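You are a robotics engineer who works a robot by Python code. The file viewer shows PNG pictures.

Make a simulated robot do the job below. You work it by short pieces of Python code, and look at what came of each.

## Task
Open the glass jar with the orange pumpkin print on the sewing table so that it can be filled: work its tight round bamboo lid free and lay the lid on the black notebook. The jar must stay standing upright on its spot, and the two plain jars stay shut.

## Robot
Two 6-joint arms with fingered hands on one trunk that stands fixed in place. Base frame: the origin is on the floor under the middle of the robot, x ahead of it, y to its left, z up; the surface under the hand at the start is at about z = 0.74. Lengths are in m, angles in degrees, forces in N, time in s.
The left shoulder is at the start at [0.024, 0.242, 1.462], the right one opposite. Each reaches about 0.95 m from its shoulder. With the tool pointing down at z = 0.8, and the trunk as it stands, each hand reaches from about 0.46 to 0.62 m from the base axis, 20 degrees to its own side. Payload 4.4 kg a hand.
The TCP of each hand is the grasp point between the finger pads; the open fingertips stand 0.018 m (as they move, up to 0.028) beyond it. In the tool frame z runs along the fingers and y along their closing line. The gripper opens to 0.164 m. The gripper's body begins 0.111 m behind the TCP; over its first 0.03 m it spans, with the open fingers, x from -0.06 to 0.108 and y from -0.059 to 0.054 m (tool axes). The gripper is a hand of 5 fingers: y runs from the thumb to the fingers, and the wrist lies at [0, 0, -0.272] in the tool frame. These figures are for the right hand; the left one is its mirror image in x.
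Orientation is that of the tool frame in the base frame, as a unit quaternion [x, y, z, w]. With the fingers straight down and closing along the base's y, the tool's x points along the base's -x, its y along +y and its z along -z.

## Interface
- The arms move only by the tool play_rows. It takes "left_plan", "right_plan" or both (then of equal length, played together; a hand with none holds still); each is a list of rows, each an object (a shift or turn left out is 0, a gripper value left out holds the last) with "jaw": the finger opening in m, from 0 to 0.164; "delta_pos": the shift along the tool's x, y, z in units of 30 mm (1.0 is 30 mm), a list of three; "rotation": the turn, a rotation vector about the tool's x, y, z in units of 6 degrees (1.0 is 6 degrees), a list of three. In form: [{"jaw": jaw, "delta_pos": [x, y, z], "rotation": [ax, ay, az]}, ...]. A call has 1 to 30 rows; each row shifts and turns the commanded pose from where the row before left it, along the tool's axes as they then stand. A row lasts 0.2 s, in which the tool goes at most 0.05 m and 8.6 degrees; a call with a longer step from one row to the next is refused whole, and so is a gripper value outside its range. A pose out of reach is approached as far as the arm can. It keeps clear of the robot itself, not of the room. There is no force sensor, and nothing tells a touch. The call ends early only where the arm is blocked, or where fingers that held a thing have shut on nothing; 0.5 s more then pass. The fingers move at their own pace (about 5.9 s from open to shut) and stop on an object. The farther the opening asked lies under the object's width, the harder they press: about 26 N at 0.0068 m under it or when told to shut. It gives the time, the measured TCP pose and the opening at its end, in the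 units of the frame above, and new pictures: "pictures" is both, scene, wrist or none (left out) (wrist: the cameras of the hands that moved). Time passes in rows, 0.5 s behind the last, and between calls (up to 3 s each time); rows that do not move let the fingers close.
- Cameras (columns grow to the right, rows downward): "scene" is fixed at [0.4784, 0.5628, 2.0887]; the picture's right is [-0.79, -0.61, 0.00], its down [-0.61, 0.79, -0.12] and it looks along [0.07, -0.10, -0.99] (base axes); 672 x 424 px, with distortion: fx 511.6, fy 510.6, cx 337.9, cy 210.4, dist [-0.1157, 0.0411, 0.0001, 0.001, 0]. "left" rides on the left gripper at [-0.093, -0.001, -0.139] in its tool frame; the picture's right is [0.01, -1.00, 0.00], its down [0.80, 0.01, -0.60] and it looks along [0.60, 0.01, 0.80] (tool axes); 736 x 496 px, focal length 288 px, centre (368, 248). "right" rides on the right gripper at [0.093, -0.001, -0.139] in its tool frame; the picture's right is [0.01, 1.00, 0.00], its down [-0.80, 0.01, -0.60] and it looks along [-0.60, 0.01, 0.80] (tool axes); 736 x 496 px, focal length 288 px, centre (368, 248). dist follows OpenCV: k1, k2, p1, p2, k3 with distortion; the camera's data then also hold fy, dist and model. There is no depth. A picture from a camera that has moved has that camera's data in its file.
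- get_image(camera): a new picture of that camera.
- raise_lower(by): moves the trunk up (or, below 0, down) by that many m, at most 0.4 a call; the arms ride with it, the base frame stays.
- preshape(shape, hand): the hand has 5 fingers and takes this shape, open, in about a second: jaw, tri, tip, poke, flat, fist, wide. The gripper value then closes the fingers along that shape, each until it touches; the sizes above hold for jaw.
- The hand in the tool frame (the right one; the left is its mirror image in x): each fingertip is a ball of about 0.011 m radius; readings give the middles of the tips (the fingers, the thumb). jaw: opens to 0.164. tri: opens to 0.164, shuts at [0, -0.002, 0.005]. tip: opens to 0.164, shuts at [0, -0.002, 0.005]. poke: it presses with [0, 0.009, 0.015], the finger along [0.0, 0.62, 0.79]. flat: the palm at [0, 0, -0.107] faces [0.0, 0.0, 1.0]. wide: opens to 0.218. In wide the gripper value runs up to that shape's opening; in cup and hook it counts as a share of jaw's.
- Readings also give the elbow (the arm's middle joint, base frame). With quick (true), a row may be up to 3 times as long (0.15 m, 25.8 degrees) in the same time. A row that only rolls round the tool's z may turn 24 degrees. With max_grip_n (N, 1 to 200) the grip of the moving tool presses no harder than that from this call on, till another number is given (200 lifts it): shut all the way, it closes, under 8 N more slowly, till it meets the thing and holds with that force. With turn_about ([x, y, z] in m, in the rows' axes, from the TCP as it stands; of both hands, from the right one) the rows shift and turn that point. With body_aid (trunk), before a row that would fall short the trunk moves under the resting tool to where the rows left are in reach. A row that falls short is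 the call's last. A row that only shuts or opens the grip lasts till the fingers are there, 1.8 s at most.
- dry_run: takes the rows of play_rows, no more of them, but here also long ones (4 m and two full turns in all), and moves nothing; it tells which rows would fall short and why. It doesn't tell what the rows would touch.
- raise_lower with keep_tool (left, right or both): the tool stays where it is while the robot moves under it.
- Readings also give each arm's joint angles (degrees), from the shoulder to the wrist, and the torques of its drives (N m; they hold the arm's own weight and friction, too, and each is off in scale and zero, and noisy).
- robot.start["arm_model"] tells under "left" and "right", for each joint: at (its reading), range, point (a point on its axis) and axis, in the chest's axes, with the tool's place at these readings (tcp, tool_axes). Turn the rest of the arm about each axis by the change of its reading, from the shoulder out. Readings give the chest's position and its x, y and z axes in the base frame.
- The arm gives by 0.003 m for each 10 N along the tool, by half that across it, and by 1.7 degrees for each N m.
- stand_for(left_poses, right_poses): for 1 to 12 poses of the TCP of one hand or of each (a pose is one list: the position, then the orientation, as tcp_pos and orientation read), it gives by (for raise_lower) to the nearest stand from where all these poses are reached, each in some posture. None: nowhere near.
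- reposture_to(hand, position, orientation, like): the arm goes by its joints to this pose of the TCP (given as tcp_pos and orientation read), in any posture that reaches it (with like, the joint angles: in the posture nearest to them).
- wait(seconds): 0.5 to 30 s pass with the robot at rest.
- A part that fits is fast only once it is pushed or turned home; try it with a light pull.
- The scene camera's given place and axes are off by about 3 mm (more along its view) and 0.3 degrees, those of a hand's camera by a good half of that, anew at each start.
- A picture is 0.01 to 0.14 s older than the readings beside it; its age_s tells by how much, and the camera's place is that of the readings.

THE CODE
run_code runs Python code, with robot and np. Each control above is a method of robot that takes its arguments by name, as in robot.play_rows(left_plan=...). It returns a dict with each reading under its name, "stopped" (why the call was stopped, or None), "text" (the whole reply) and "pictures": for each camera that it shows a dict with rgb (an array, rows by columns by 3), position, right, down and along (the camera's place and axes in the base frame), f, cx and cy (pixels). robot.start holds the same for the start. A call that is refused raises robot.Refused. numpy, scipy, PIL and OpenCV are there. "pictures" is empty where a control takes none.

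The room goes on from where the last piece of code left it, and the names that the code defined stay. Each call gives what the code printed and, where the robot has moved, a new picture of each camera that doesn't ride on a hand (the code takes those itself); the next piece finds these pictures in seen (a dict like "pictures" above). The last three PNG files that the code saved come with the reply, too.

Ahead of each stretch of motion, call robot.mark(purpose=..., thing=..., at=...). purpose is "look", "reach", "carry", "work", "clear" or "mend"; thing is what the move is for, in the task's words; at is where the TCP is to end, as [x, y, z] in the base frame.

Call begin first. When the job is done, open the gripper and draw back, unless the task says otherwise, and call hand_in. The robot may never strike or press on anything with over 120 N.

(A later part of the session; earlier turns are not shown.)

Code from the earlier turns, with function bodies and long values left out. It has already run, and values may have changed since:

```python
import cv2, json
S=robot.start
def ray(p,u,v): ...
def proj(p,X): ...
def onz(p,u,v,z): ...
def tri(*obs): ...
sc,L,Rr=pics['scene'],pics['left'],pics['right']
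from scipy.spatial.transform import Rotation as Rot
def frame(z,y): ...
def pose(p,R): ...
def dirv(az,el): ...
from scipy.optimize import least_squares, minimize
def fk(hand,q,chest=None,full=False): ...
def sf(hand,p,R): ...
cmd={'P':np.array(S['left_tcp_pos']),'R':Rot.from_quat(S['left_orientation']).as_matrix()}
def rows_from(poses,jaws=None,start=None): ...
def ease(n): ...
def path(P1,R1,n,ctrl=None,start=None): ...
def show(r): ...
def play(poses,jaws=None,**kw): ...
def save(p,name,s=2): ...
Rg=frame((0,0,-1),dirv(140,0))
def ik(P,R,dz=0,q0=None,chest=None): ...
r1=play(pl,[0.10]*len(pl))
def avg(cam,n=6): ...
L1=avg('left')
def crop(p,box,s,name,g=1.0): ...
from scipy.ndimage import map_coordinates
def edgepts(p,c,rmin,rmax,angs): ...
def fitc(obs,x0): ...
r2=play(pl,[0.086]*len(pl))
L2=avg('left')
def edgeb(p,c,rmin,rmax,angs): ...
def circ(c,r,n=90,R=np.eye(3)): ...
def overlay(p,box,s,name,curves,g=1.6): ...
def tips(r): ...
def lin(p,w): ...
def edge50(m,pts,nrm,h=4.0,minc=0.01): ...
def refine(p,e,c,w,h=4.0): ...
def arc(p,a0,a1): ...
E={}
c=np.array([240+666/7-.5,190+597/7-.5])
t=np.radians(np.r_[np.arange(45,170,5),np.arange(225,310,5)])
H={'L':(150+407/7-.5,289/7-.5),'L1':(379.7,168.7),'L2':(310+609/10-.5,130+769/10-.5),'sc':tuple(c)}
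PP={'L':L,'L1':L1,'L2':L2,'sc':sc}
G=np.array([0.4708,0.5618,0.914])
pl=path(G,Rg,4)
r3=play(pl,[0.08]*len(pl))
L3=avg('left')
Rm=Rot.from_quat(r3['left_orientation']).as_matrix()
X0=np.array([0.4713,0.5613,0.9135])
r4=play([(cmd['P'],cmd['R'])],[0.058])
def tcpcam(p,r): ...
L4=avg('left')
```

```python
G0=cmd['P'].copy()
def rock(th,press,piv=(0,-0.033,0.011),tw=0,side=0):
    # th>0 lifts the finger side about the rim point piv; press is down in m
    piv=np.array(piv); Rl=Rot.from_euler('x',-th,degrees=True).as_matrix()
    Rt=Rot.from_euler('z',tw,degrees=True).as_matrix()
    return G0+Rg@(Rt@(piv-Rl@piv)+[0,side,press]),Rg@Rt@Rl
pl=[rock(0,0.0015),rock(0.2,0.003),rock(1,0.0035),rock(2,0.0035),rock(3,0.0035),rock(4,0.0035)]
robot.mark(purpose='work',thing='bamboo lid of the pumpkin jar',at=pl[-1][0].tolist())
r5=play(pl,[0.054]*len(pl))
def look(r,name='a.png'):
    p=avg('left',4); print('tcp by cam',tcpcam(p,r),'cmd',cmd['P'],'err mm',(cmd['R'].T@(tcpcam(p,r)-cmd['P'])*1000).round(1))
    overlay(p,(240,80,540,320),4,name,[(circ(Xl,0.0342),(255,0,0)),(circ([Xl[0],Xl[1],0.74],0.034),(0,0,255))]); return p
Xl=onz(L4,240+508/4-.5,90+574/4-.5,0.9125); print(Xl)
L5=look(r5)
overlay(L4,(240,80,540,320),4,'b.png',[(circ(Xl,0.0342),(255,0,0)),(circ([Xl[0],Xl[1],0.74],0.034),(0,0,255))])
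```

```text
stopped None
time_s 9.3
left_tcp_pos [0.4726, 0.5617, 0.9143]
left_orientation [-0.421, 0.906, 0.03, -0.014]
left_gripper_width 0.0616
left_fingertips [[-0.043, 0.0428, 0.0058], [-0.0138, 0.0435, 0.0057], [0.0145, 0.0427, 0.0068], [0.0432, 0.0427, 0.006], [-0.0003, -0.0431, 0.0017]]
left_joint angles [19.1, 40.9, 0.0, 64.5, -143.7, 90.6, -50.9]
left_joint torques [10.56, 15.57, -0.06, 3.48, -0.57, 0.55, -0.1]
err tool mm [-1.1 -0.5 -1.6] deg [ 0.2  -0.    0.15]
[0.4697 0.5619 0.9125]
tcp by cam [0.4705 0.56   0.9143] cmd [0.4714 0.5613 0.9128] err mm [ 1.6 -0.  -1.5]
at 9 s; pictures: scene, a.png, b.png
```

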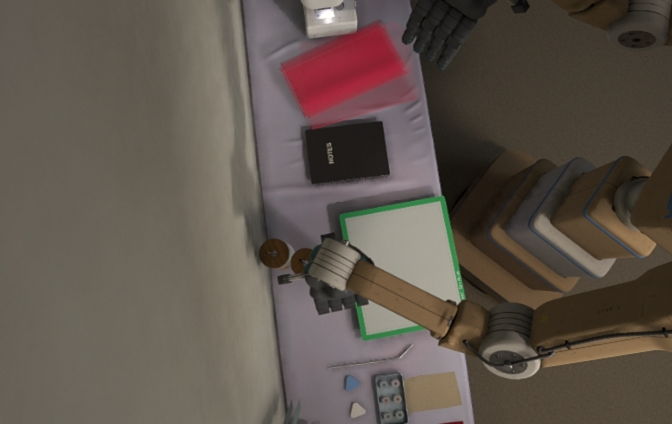

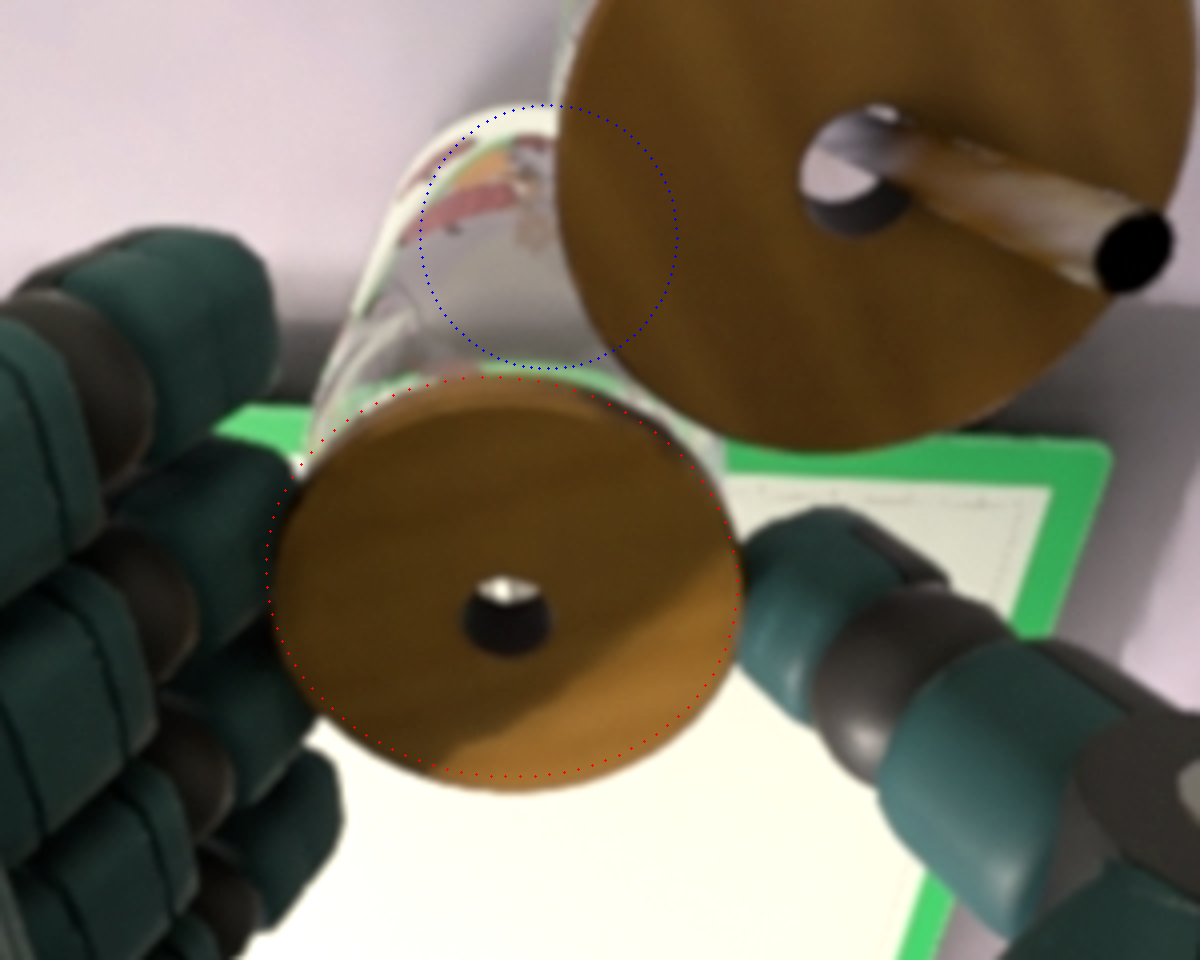

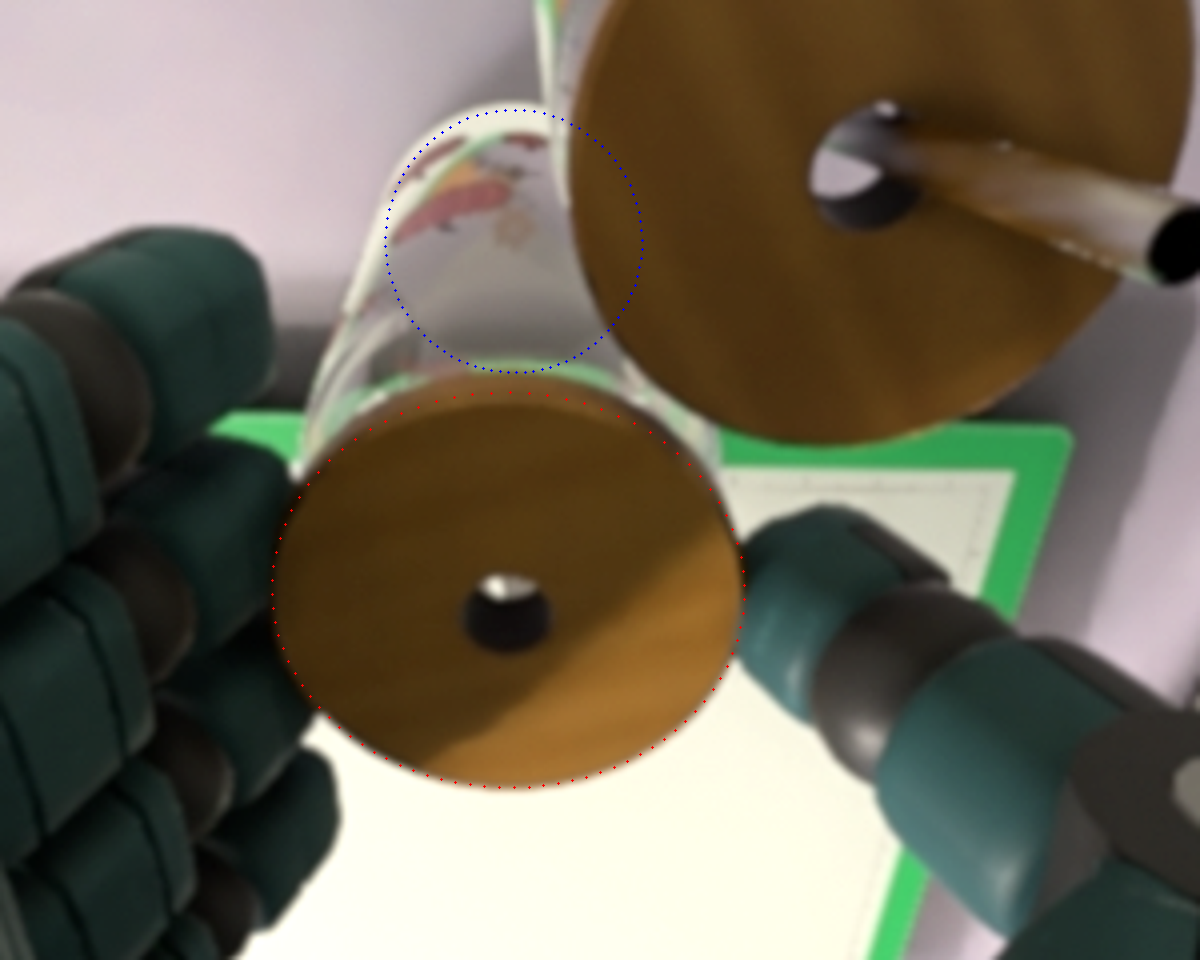

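```python
def lidfit(p,x0=None,verbose=True):
    # lid top circle in a frame that rides with the camera (as it stood at L4)
    q=dict(L4); q['rgb']=p['rgb']
    x=np.r_[Xl,0,0] if x0 is None else x0
    def Rof(x): return Rot.from_rotvec(Rg@np.radians([x[3],x[4],0])).as_matrix()
    for it in range(2):
        e=proj(q,circ(x[:3],0.0342,181,Rof(x))); c=proj(q,x[:3])[0]; a=np.degrees(np.arctan2(*(e-c).T[::-1]))%360
        e=e[((a>8)&(a<145))|((a>330)&(a<340))]
        e=refine(q,e,c,[0,0,1],4.5)
        eh=proj(q,circ(x[:3],0.0065,61,Rof(x))); ah=np.degrees(np.arctan2(*(eh-c).T[::-1]))%360
        eh=refine(q,eh[(ah<200)|(ah>340)],c,[1,0,-0.7],3)
        def f(x):
            n=Rof(x)[:,2]; out=[]
            for ee,r,w in((e,0.0342,1),(eh,0.0065,0.5)):
                for u,v in ee:
                    o,d=ray(q,u,v); X=o+d*((x[:3]-o)@n)/(d@n); out.append(w*(np.linalg.norm(X-x[:3])-r)*1000)
            return np.array(out)
        s=least_squares(f,x,x_scale=[.001,.001,.001,1,1]); x=s.x
    print('lid in hand: shift mm',(Rg.T@(x[:3]-Xl)*1000).round(2),'tilt x,y',x[3:].round(2),'rms',np.std(s.fun).round(3)); return x
for p in (L3,L4,L5): lidfit(p)
def diff(p,q,box,s,name):
    a=cv2.cvtColor(p['rgb'],cv2.COLOR_RGB2GRAY);b=cv2.cvtColor(q['rgb'],cv2.COLOR_RGB2GRAY)
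    crop({'rgb':(255*(np.stack([a,b,b],2)/255.)**0.7).astype(np.uint8)},box,s,name,1.2)
diff(L4,L5,(290,95,450,290),6,'c.png')
crop(L4,(295,150,440,240),9,'a.png',2.0);crop(L5,(295,150,440,240),9,'b.png',2.0)
```

```text
lid in hand: shift mm [-1.24 -1.01 -2.42] tilt x,y [-0.85 -1.4 ] rms 0.179
lid in hand: shift mm [-0.91 -0.16 -2.28] tilt x,y [-0.57 -0.8 ] rms 0.182
lid in hand: shift mm [-1.21 -0.1  -3.33] tilt x,y [ 0.49 -0.63] rms 0.193
at 9 s; pictures: c.png, a.png, b.png
```

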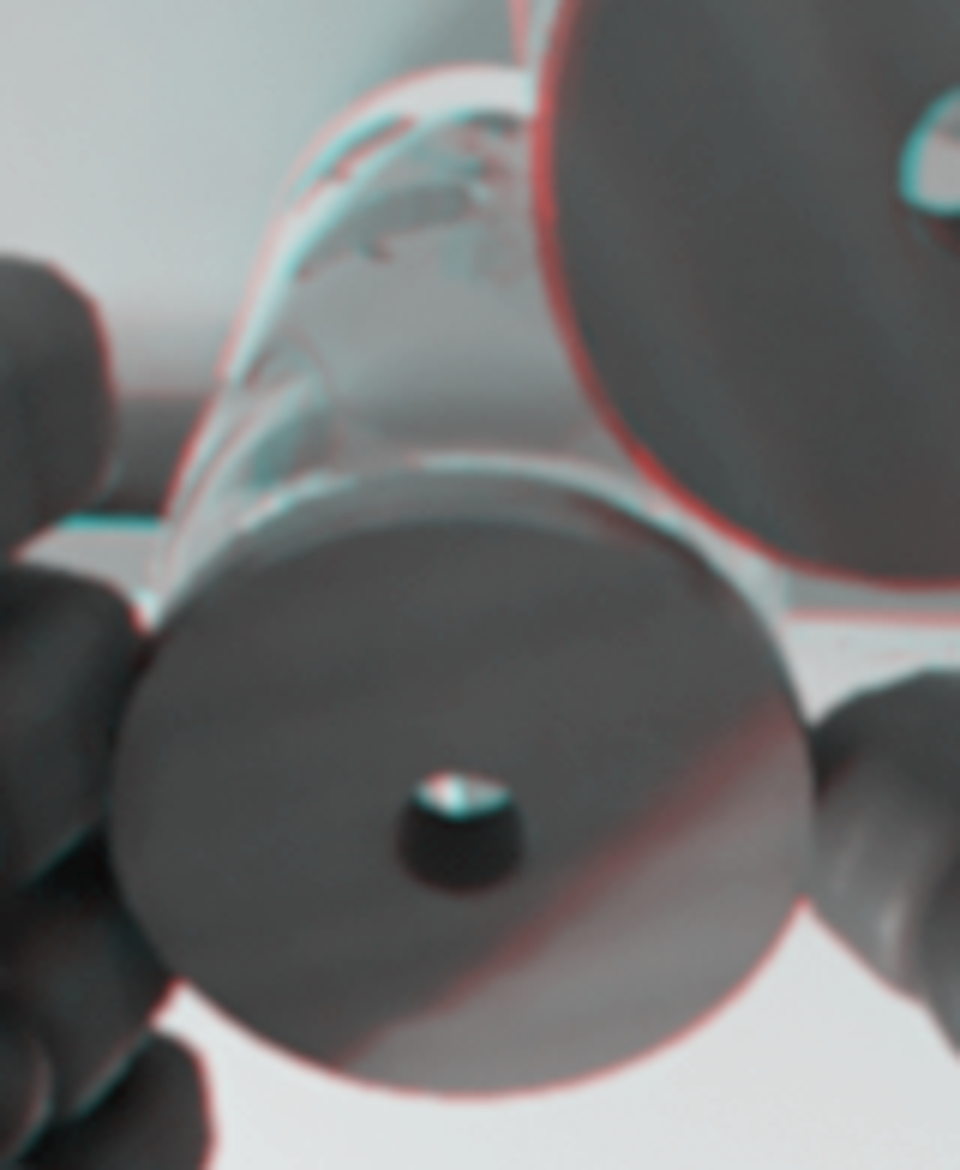

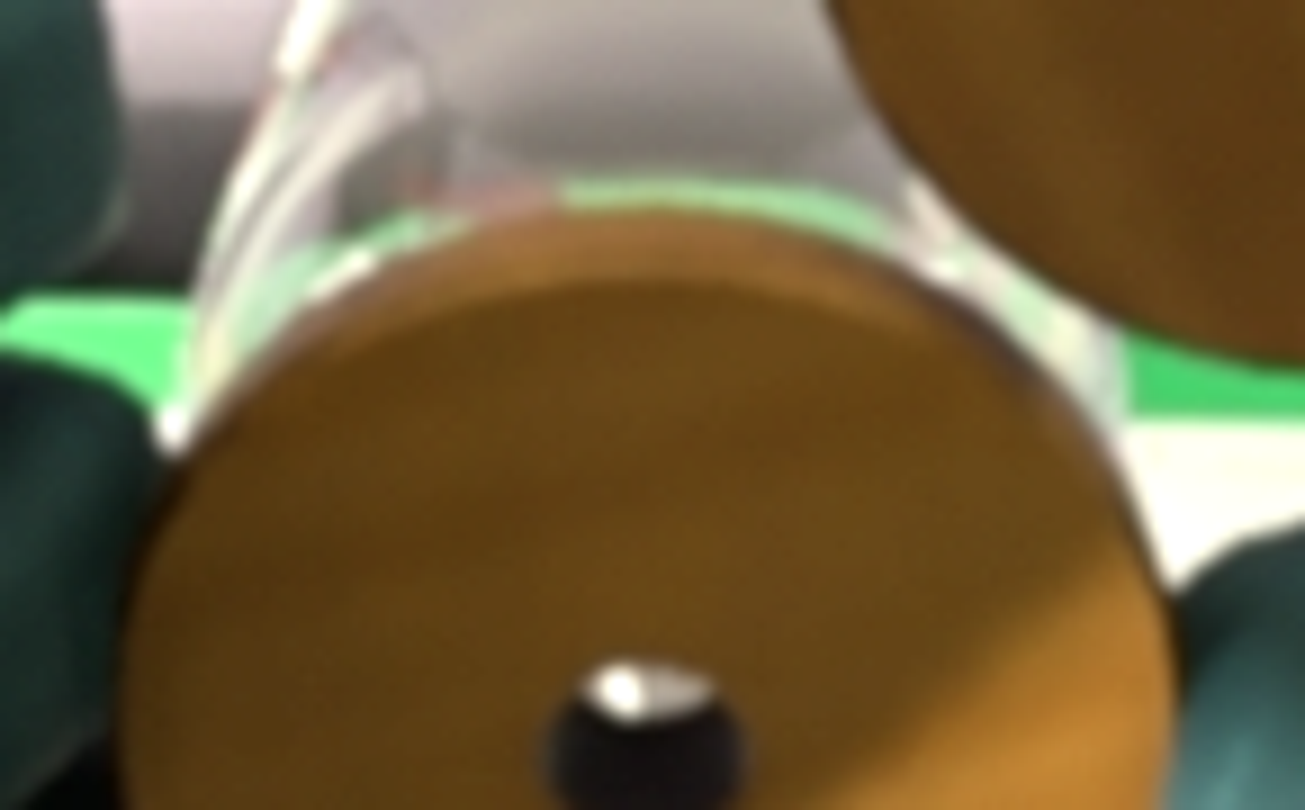

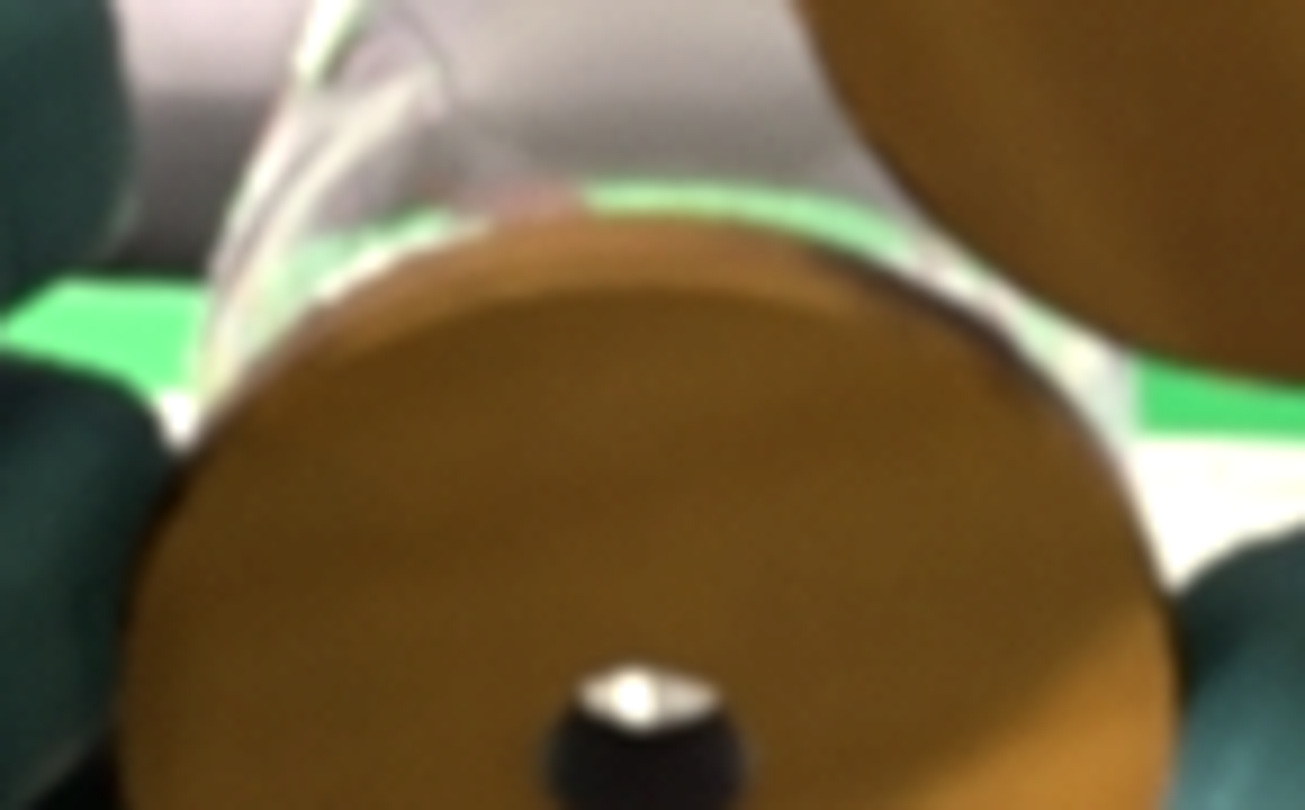

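```python
def jac(r):
    q=np.array(r['left_joint angles']);P,R=fk('left',q);Jm=[]
    for i in [0,1,3,4,5,6]:
        d=q.copy();d[i]+=0.01;p,rr=fk('left',d)
        Jm.append(np.r_[Rg.T@(p-P),Rg.T@Rot.from_matrix(rr@np.linalg.inv(R)).as_rotvec()]/np.radians(0.01))
    return np.array(Jm)
def tq(r): return np.array(r['left_joint torques'])[[0,1,3,4,5,6]]
print(jac(r5).round(3))
rr=[robot.get_image(camera='left') for _ in range(3)]
print([r.get('left_joint torques') for r in rr])
for r in (S,r1,r2,r3,r4,r5): print(r['left_joint angles'],tq(r))
t0=(tq(r3)+tq(r4))/2
print('wrench by hand',np.linalg.solve(jac(r5),tq(r5)-t0).round(2))
```

```text
[[-0.305 -0.569 -0.427  0.732 -0.614  0.295]
 [-0.469  0.454 -0.341 -0.533 -0.786 -0.313]
 [-0.069 -0.32  -0.244  0.5   -0.591  0.634]
 [ 0.172 -0.21   0.014  0.775  0.631 -0.023]
 [ 0.211  0.172 -0.009 -0.631  0.774 -0.053]
 [ 0.    -0.     0.     0.008 -0.062 -0.998]]
[None, None, None]
[9.5, 56.7, 0.0, 120.6, -115.1, 114.1, -59.4] [ 8.65 13.15  2.22 -0.09  0.09 -0.05]
[15.7, 52.3, 0.0, 78.7, -129.1, 97.8, -44.6] [11.21 17.65  3.65  0.01  0.12 -0.04]
[16.4, 45.3, 0.0, 70.5, -136.3, 91.6, -49.2] [10.89 16.44  4.05 -0.06 -0.02 -0.01]
[17.1, 42.7, 0.0, 65.8, -138.8, 88.1, -51.4] [11.18 15.72  4.33 -0.1   0.02 -0.01]
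[17.0, 42.7, 0.0, 65.9, -138.8, 88.1, -51.4] [11.6  16.18  4.5  -0.05  0.   -0.07]
[19.1, 40.9, 0.0, 64.5, -143.7, 90.6, -50.9] [10.56 15.57  3.48 -0.57  0.55 -0.1 ]
wrench by hand [-1.99 -1.36  2.32 -1.13  0.65  0.01]
at 9 s; pictures: none, as the robot has not moved
```

```python
print('neighbour',onz(L3,240+868/4-.5,90+125/4-.5,0.9125),Xl)
C=(0,0,0.011)
pl=[rock(3,0.002,C,side=0.001),rock(1.5,0.0035,C,side=0.003),rock(0,0.005,C,side=0.005),rock(-1.5,0.006,C,side=0.005),rock(-3,0.006,C,side=0.005),rock(-4.5,0.006,C,side=0.005),rock(-5.5,0.006,C,side=0.005)]
robot.mark(purpose='work',thing='bamboo lid of the pumpkin jar',at=pl[-1][0].tolist())
r6=play(pl)
L6=look(r6); lidfit(L6); diff(L4,L6,(290,95,450,290),6,'c.png')
print('wrench by hand',np.linalg.solve(jac(r6),tq(r6)-t0).round(2))
```

```text
neighbour [0.5411 0.5814 0.9125] [0.4697 0.5619 0.9125]
stopped None
time_s 11.2
left_tcp_pos [0.4678, 0.5665, 0.9089]
left_orientation [-0.42, 0.907, -0.04, 0.017]
left_gripper_width 0.0578
left_fingertips [[-0.0435, 0.0404, 0.006], [-0.0143, 0.0402, 0.0054], [0.0138, 0.0401, 0.0061], [0.0436, 0.04, 0.0062], [-0.0006, -0.0407, 0.0023]]
left_joint angles [13.9, 45.1, 0.0, 66.4, -131.8, 83.3, -53.1]
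left_joint torques [8.62, 15.68, -0.02, 3.24, 0.07, -0.1, -0.12]
err tool mm [-1.7 -0.8 -0.9] deg [-0.52  0.19  0.3 ]
tcp by cam [0.4654 0.5652 0.9093] cmd [0.4662 0.5657 0.9079] err mm [ 0.8  0.1 -1.4]
lid in hand: shift mm [ 1.69 -0.48 -8.04] tilt x,y [-13.7    0.53] rms 0.258
wrench by hand [ 1.76  4.33  2.59  1.43 -0.48  0.04]
at 11 s; pictures: scene, a.png, c.png
```

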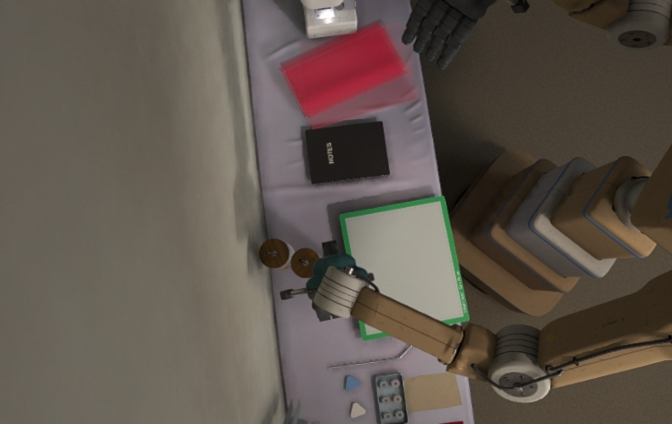

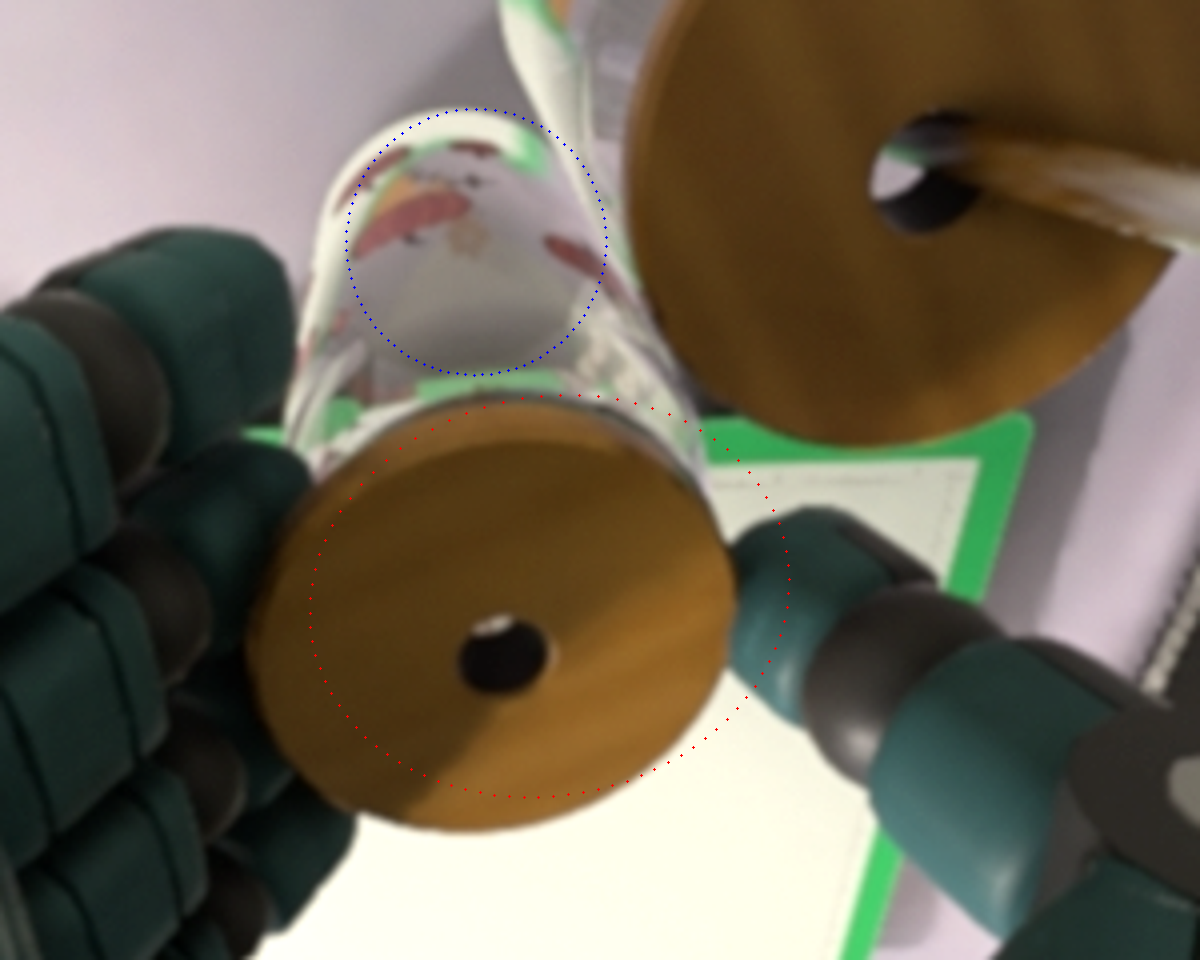

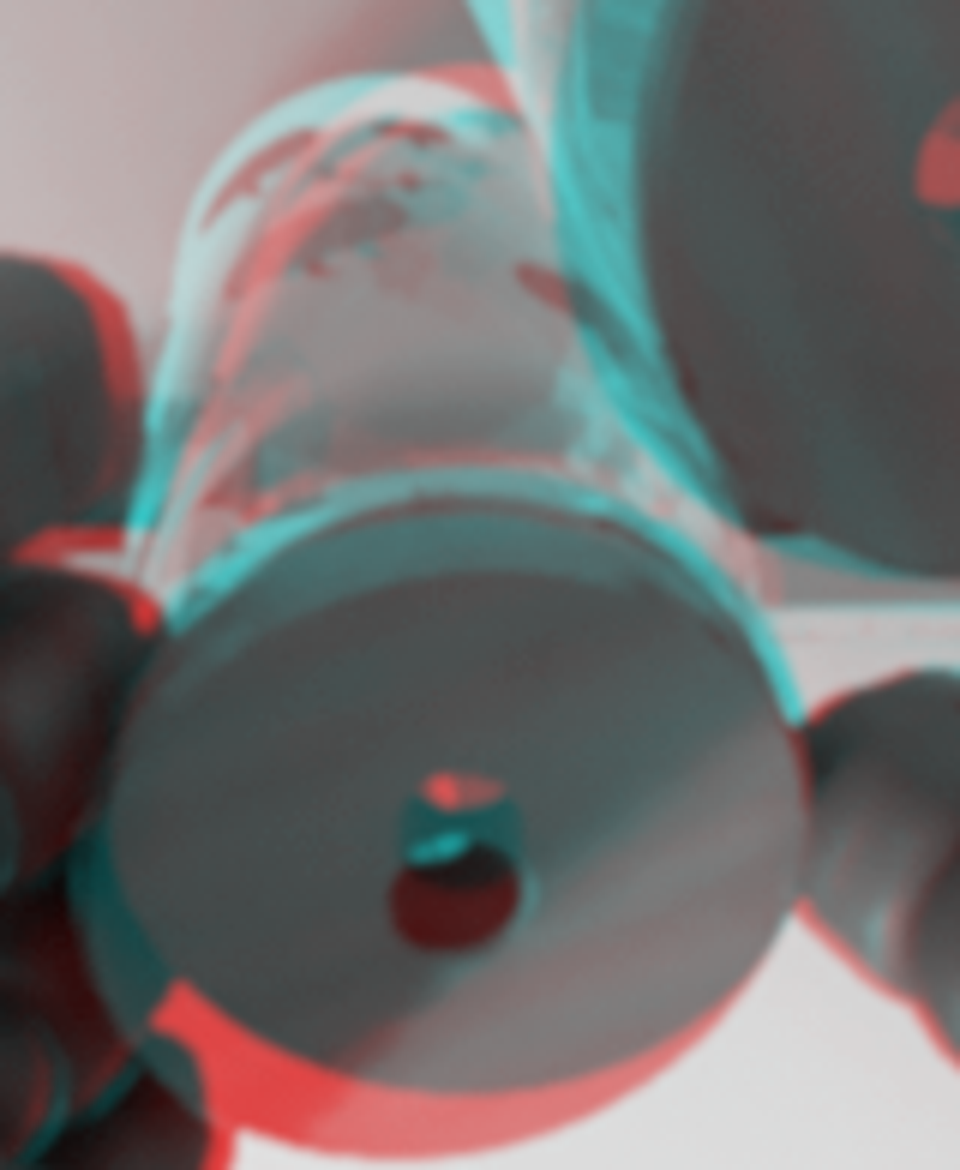

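```python
L6=avg('left',10)
def gam(p,g=0.6): return {'rgb':(255*(p['rgb']/255.)**g).astype(np.uint8)}
crop(gam(L6),(260,150,480,310),6,'a.png',1.15); crop(gam(L4),(260,150,480,310),6,'b.png',1.15); save(L6,'l6.png')
x6=lidfit(L6); x6=lidfit(L6,x6)
print(tips(r6)-np.array(r6['left_tcp_pos'])+tcpcam(L6,r6))
print('neighbour',onz(L6,240+928/4-.5,80+172/4-.5,0.9125))
```

```text
lid in hand: shift mm [ 1.86 -0.48 -7.63] tilt x,y [-13.66   0.91] rms 0.276
lid in hand: shift mm [ 2.14  0.41 -8.71] tilt x,y [-11.62  -1.27] rms 0.179
[[0.4633 0.6241 0.8997]
 [0.4445 0.6017 0.9004]
 [0.4264 0.5802 0.8998]
 [0.4072 0.5574 0.8998]
 [0.4969 0.5393 0.9105]]
neighbour [0.5405 0.5794 0.9125]
at 11 s; pictures: a.png, b.png, l6.png
```

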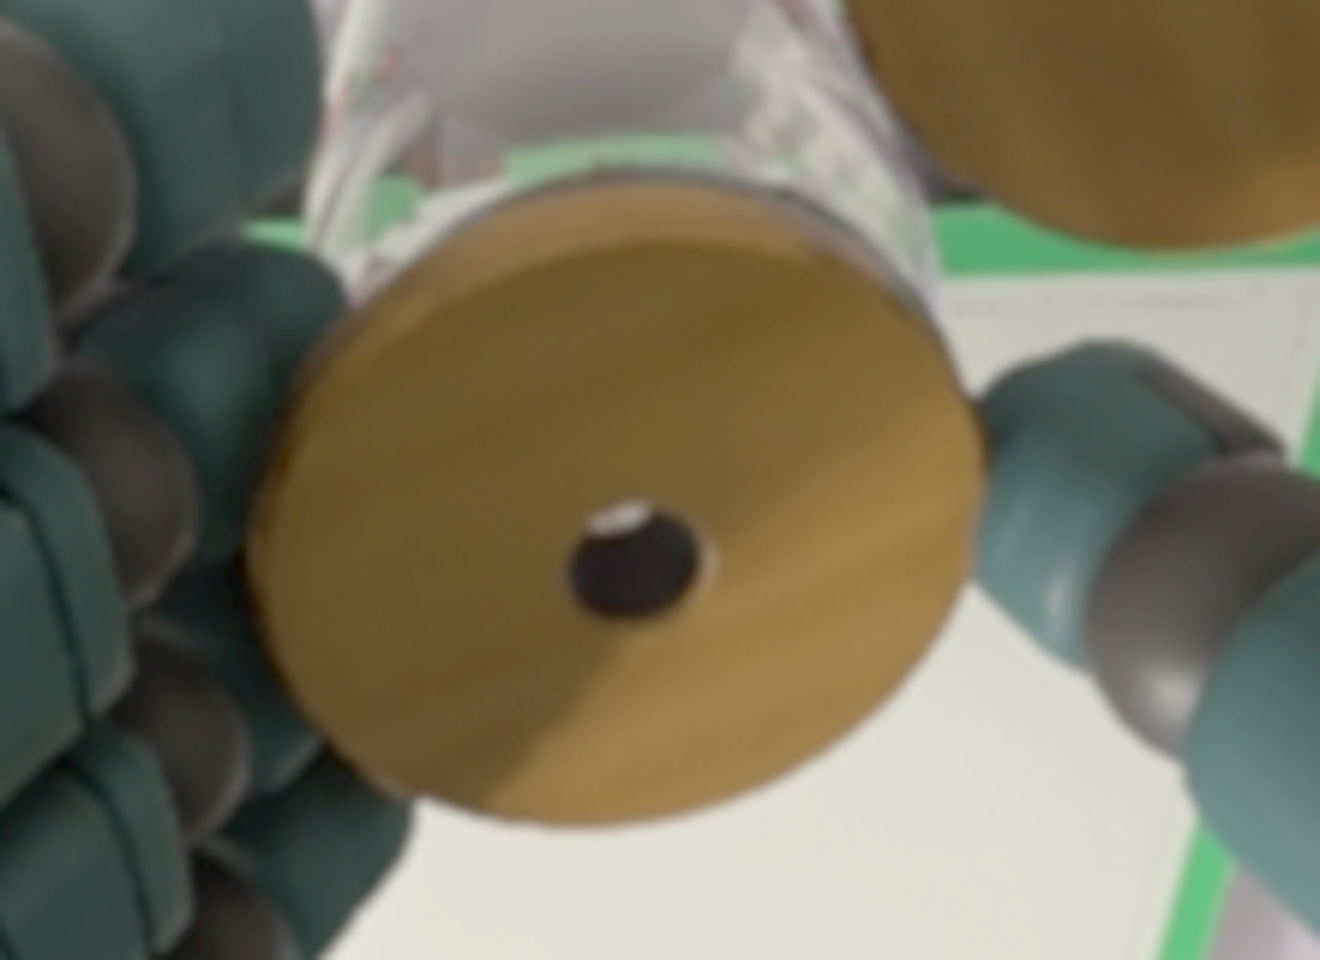

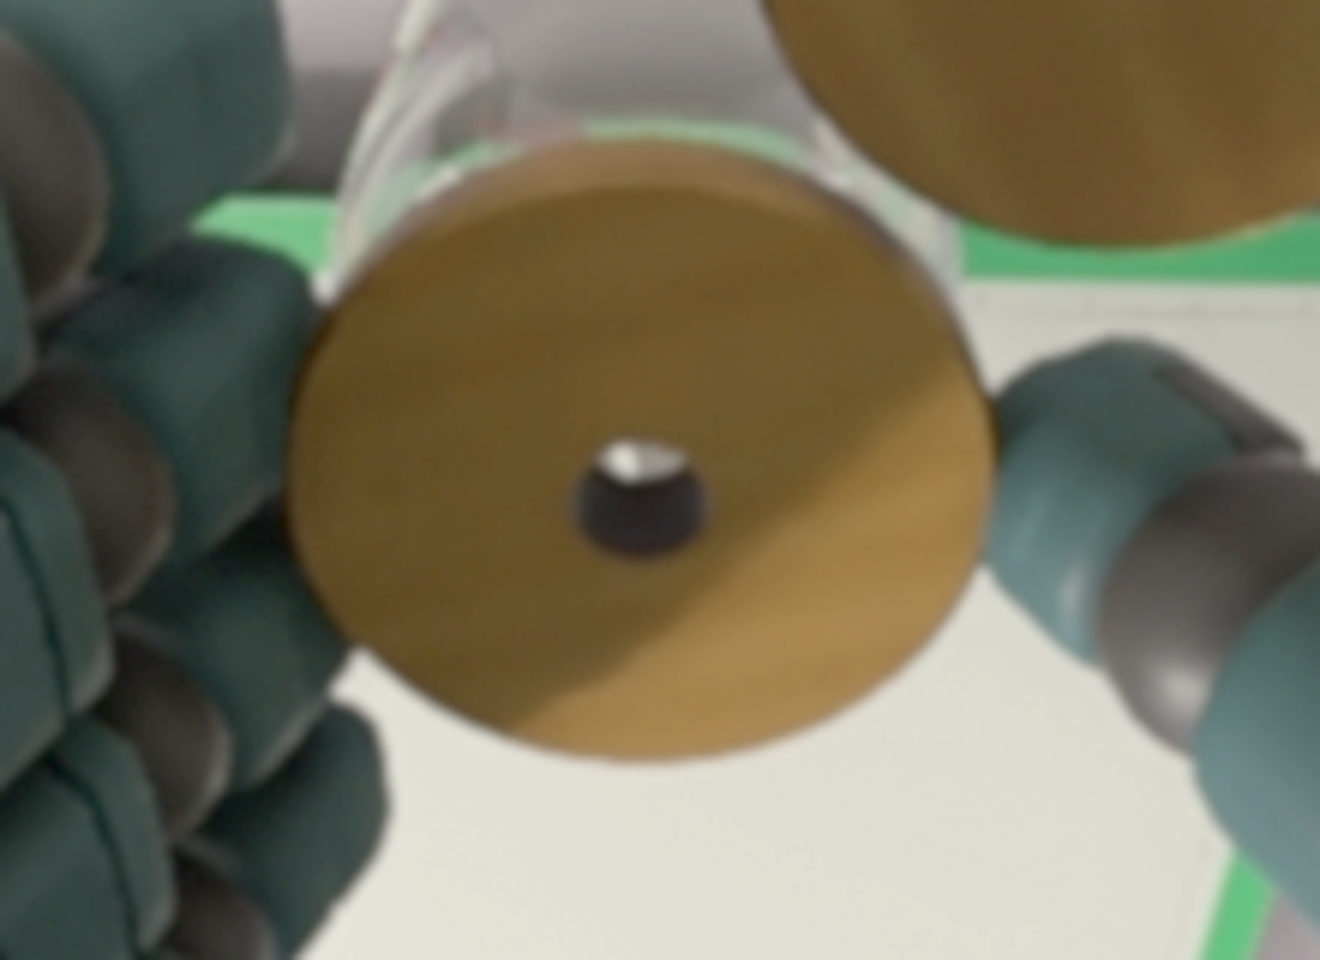

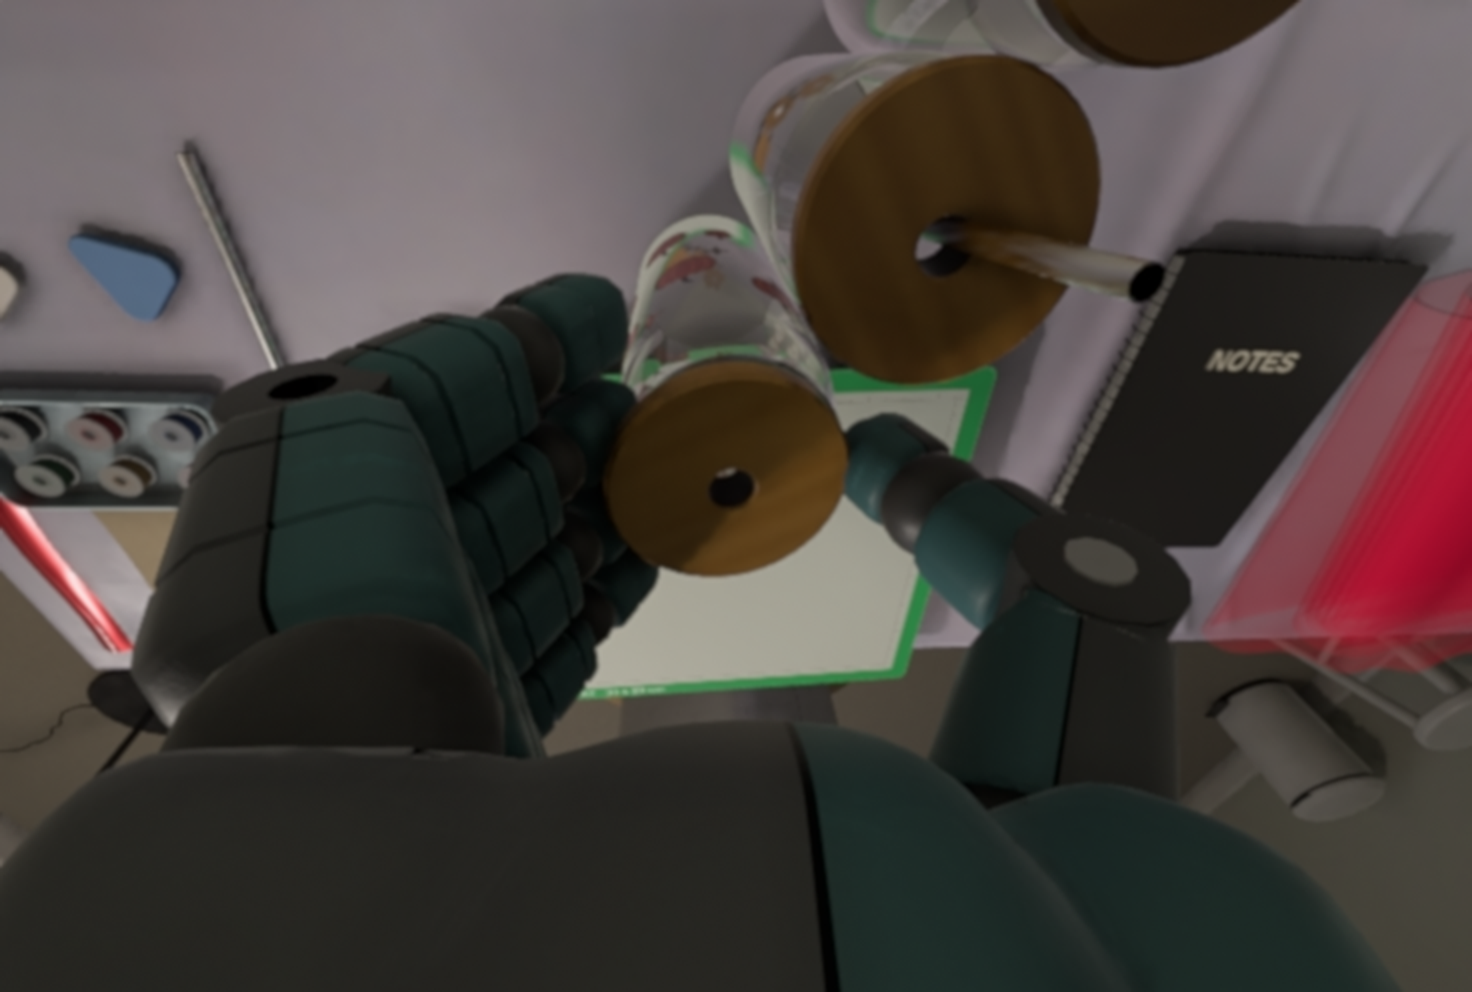

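```python
P1,R1=rock(0,-0.002,C,side=0.003)
pl=[(cmd['P'],cmd['R'])]+path(P1,R1,4)
robot.mark(purpose='reach',thing='loosened bamboo lid',at=P1.tolist())
r7=play(pl,[0.072]+[0.078]*4)
L7=look(r7); x7=lidfit(L7); x7=lidfit(L7,x7); crop(gam(L7),(260,150,480,310),6,'b.png',1.15)
```

```text
stopped None
time_s 13.3
left_tcp_pos [0.4692, 0.5647, 0.9167]
left_orientation [-0.421, 0.907, 0.003, 0.001]
left_gripper_width 0.0777
left_fingertips [[-0.0429, 0.05, 0.0077], [-0.0143, 0.0497, 0.0073], [0.0142, 0.0496, 0.0069], [0.0432, 0.0504, 0.0076], [-0.0003, -0.0527, 0.0028]]
left_joint angles [16.6, 43.2, 0.0, 66.8, -138.5, 88.3, -51.0]
left_joint torques [11.15, 15.5, 0.02, 3.9, -0.1, 0.1, -0.16]
err tool mm [-1.2  0.1 -0.7] deg [-0.26 -0.25  0.2 ]
tcp by cam [0.4683 0.5633 0.9167] cmd [0.4685 0.5637 0.916 ] err mm [ 0.5 -0.1 -0.7]
lid in hand: shift mm [1.05 2.39 1.49] tilt x,y [-2.1  -0.46] rms 0.167
lid in hand: shift mm [-0.88  3.12 -0.76] tilt x,y [-0.43 -0.79] rms 0.146
at 13 s; pictures: scene, a.png, b.png
```

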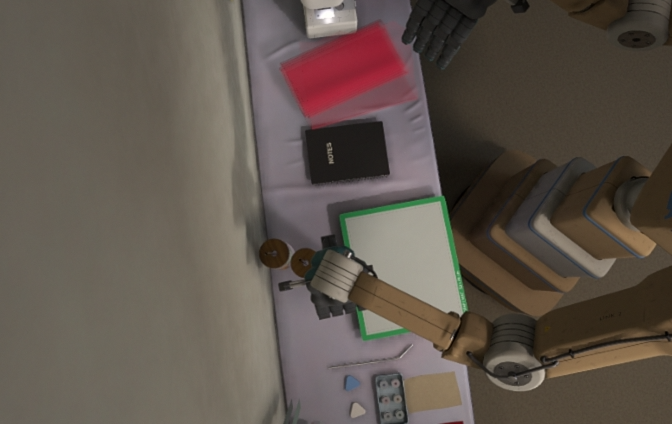

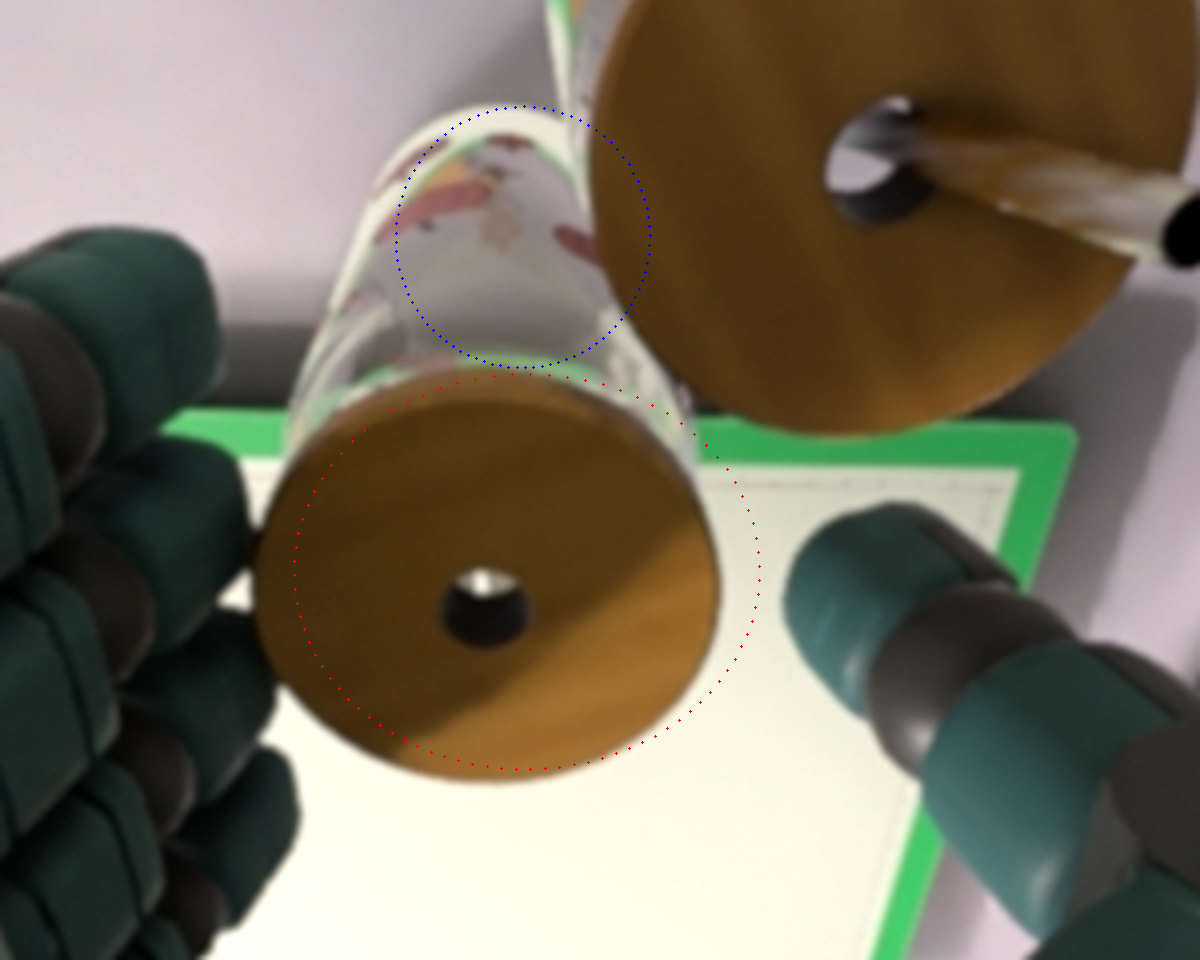

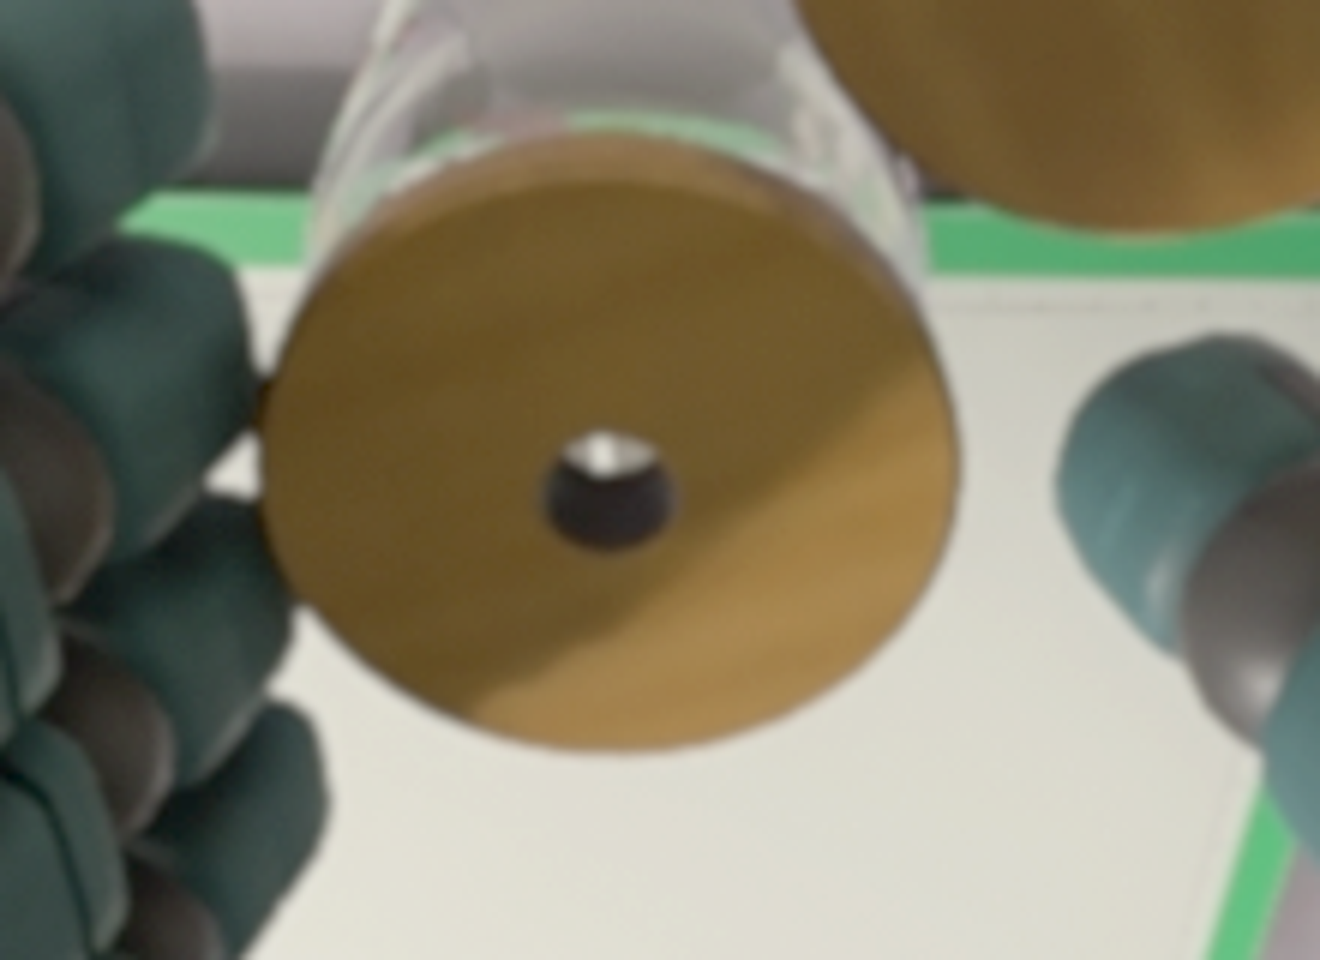

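```python
P1,R1=rock(0,-0.001,C,side=0.0062)
pl=path(P1,R1,2)+[(P1,R1)]
robot.mark(purpose='reach',thing='loosened bamboo lid',at=P1.tolist())
r8=play(pl,[0.072,0.068,0.058]); L8=r8['pictures']['left']
P2=P1+[0,0,0.004]
robot.mark(purpose='work',thing='bamboo lid of the pumpkin jar',at=P2.tolist())
r9=play(path(P2,R1,2))
L9=look(r9); lidfit(L8); lidfit(L9); diff(L8,L9,(290,95,450,290),6,'c.png'); crop(gam(L9),(260,150,480,310),6,'b.png',1.15)
```

```text
stopped None
time_s 15.0
left_tcp_pos [0.4674, 0.5666, 0.9155]
left_orientation [-0.421, 0.907, 0.002, 0.0]
left_gripper_width 0.0612
left_fingertips [[-0.0431, 0.0424, 0.0067], [-0.0136, 0.0434, 0.0058], [0.0138, 0.0425, 0.0056], [0.0432, 0.043, 0.0066], [-0.0007, -0.0432, 0.0024]]
left_joint angles [16.3, 43.4, 0.0, 66.6, -138.2, 88.0, -51.3]
left_joint torques [11.0, 16.11, 0.21, 4.09, -0.04, 0.07, -0.05]
err tool mm [-1.5 -0.5 -0.5] deg [-0.21 -0.1   0.2 ]
stopped None
time_s 15.7
left_tcp_pos [0.4664, 0.5677, 0.9197]
left_orientation [-0.421, 0.907, 0.002, 0.0]
left_gripper_width 0.0612
left_fingertips [[-0.0436, 0.0423, 0.0057], [-0.0138, 0.0422, 0.0055], [0.0147, 0.0428, 0.0055], [0.0427, 0.0423, 0.0061], [0.0006, -0.0439, 0.0029]]
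left_joint angles [16.1, 43.7, 0.0, 67.3, -137.9, 88.5, -51.0]
left_joint torques [10.85, 16.61, 0.11, 3.89, -0.01, 0.04, -0.1]
err tool mm [-1.7  1.  -0.7] deg [-0.21 -0.1   0.2 ]
tcp by cam [0.4664 0.5661 0.919 ] cmd [0.4661 0.5658 0.919 ] err mm [-0.5 -0.  -0. ]
lid in hand: shift mm [-0.26 -0.24 -2.88] tilt x,y [ 0.08 -0.94] rms 0.204
lid in hand: shift mm [-0.18 -0.83 -2.6 ] tilt x,y [-0.35 -0.63] rms 0.172
at 16 s; pictures: scene, a.png, c.png, b.png
```

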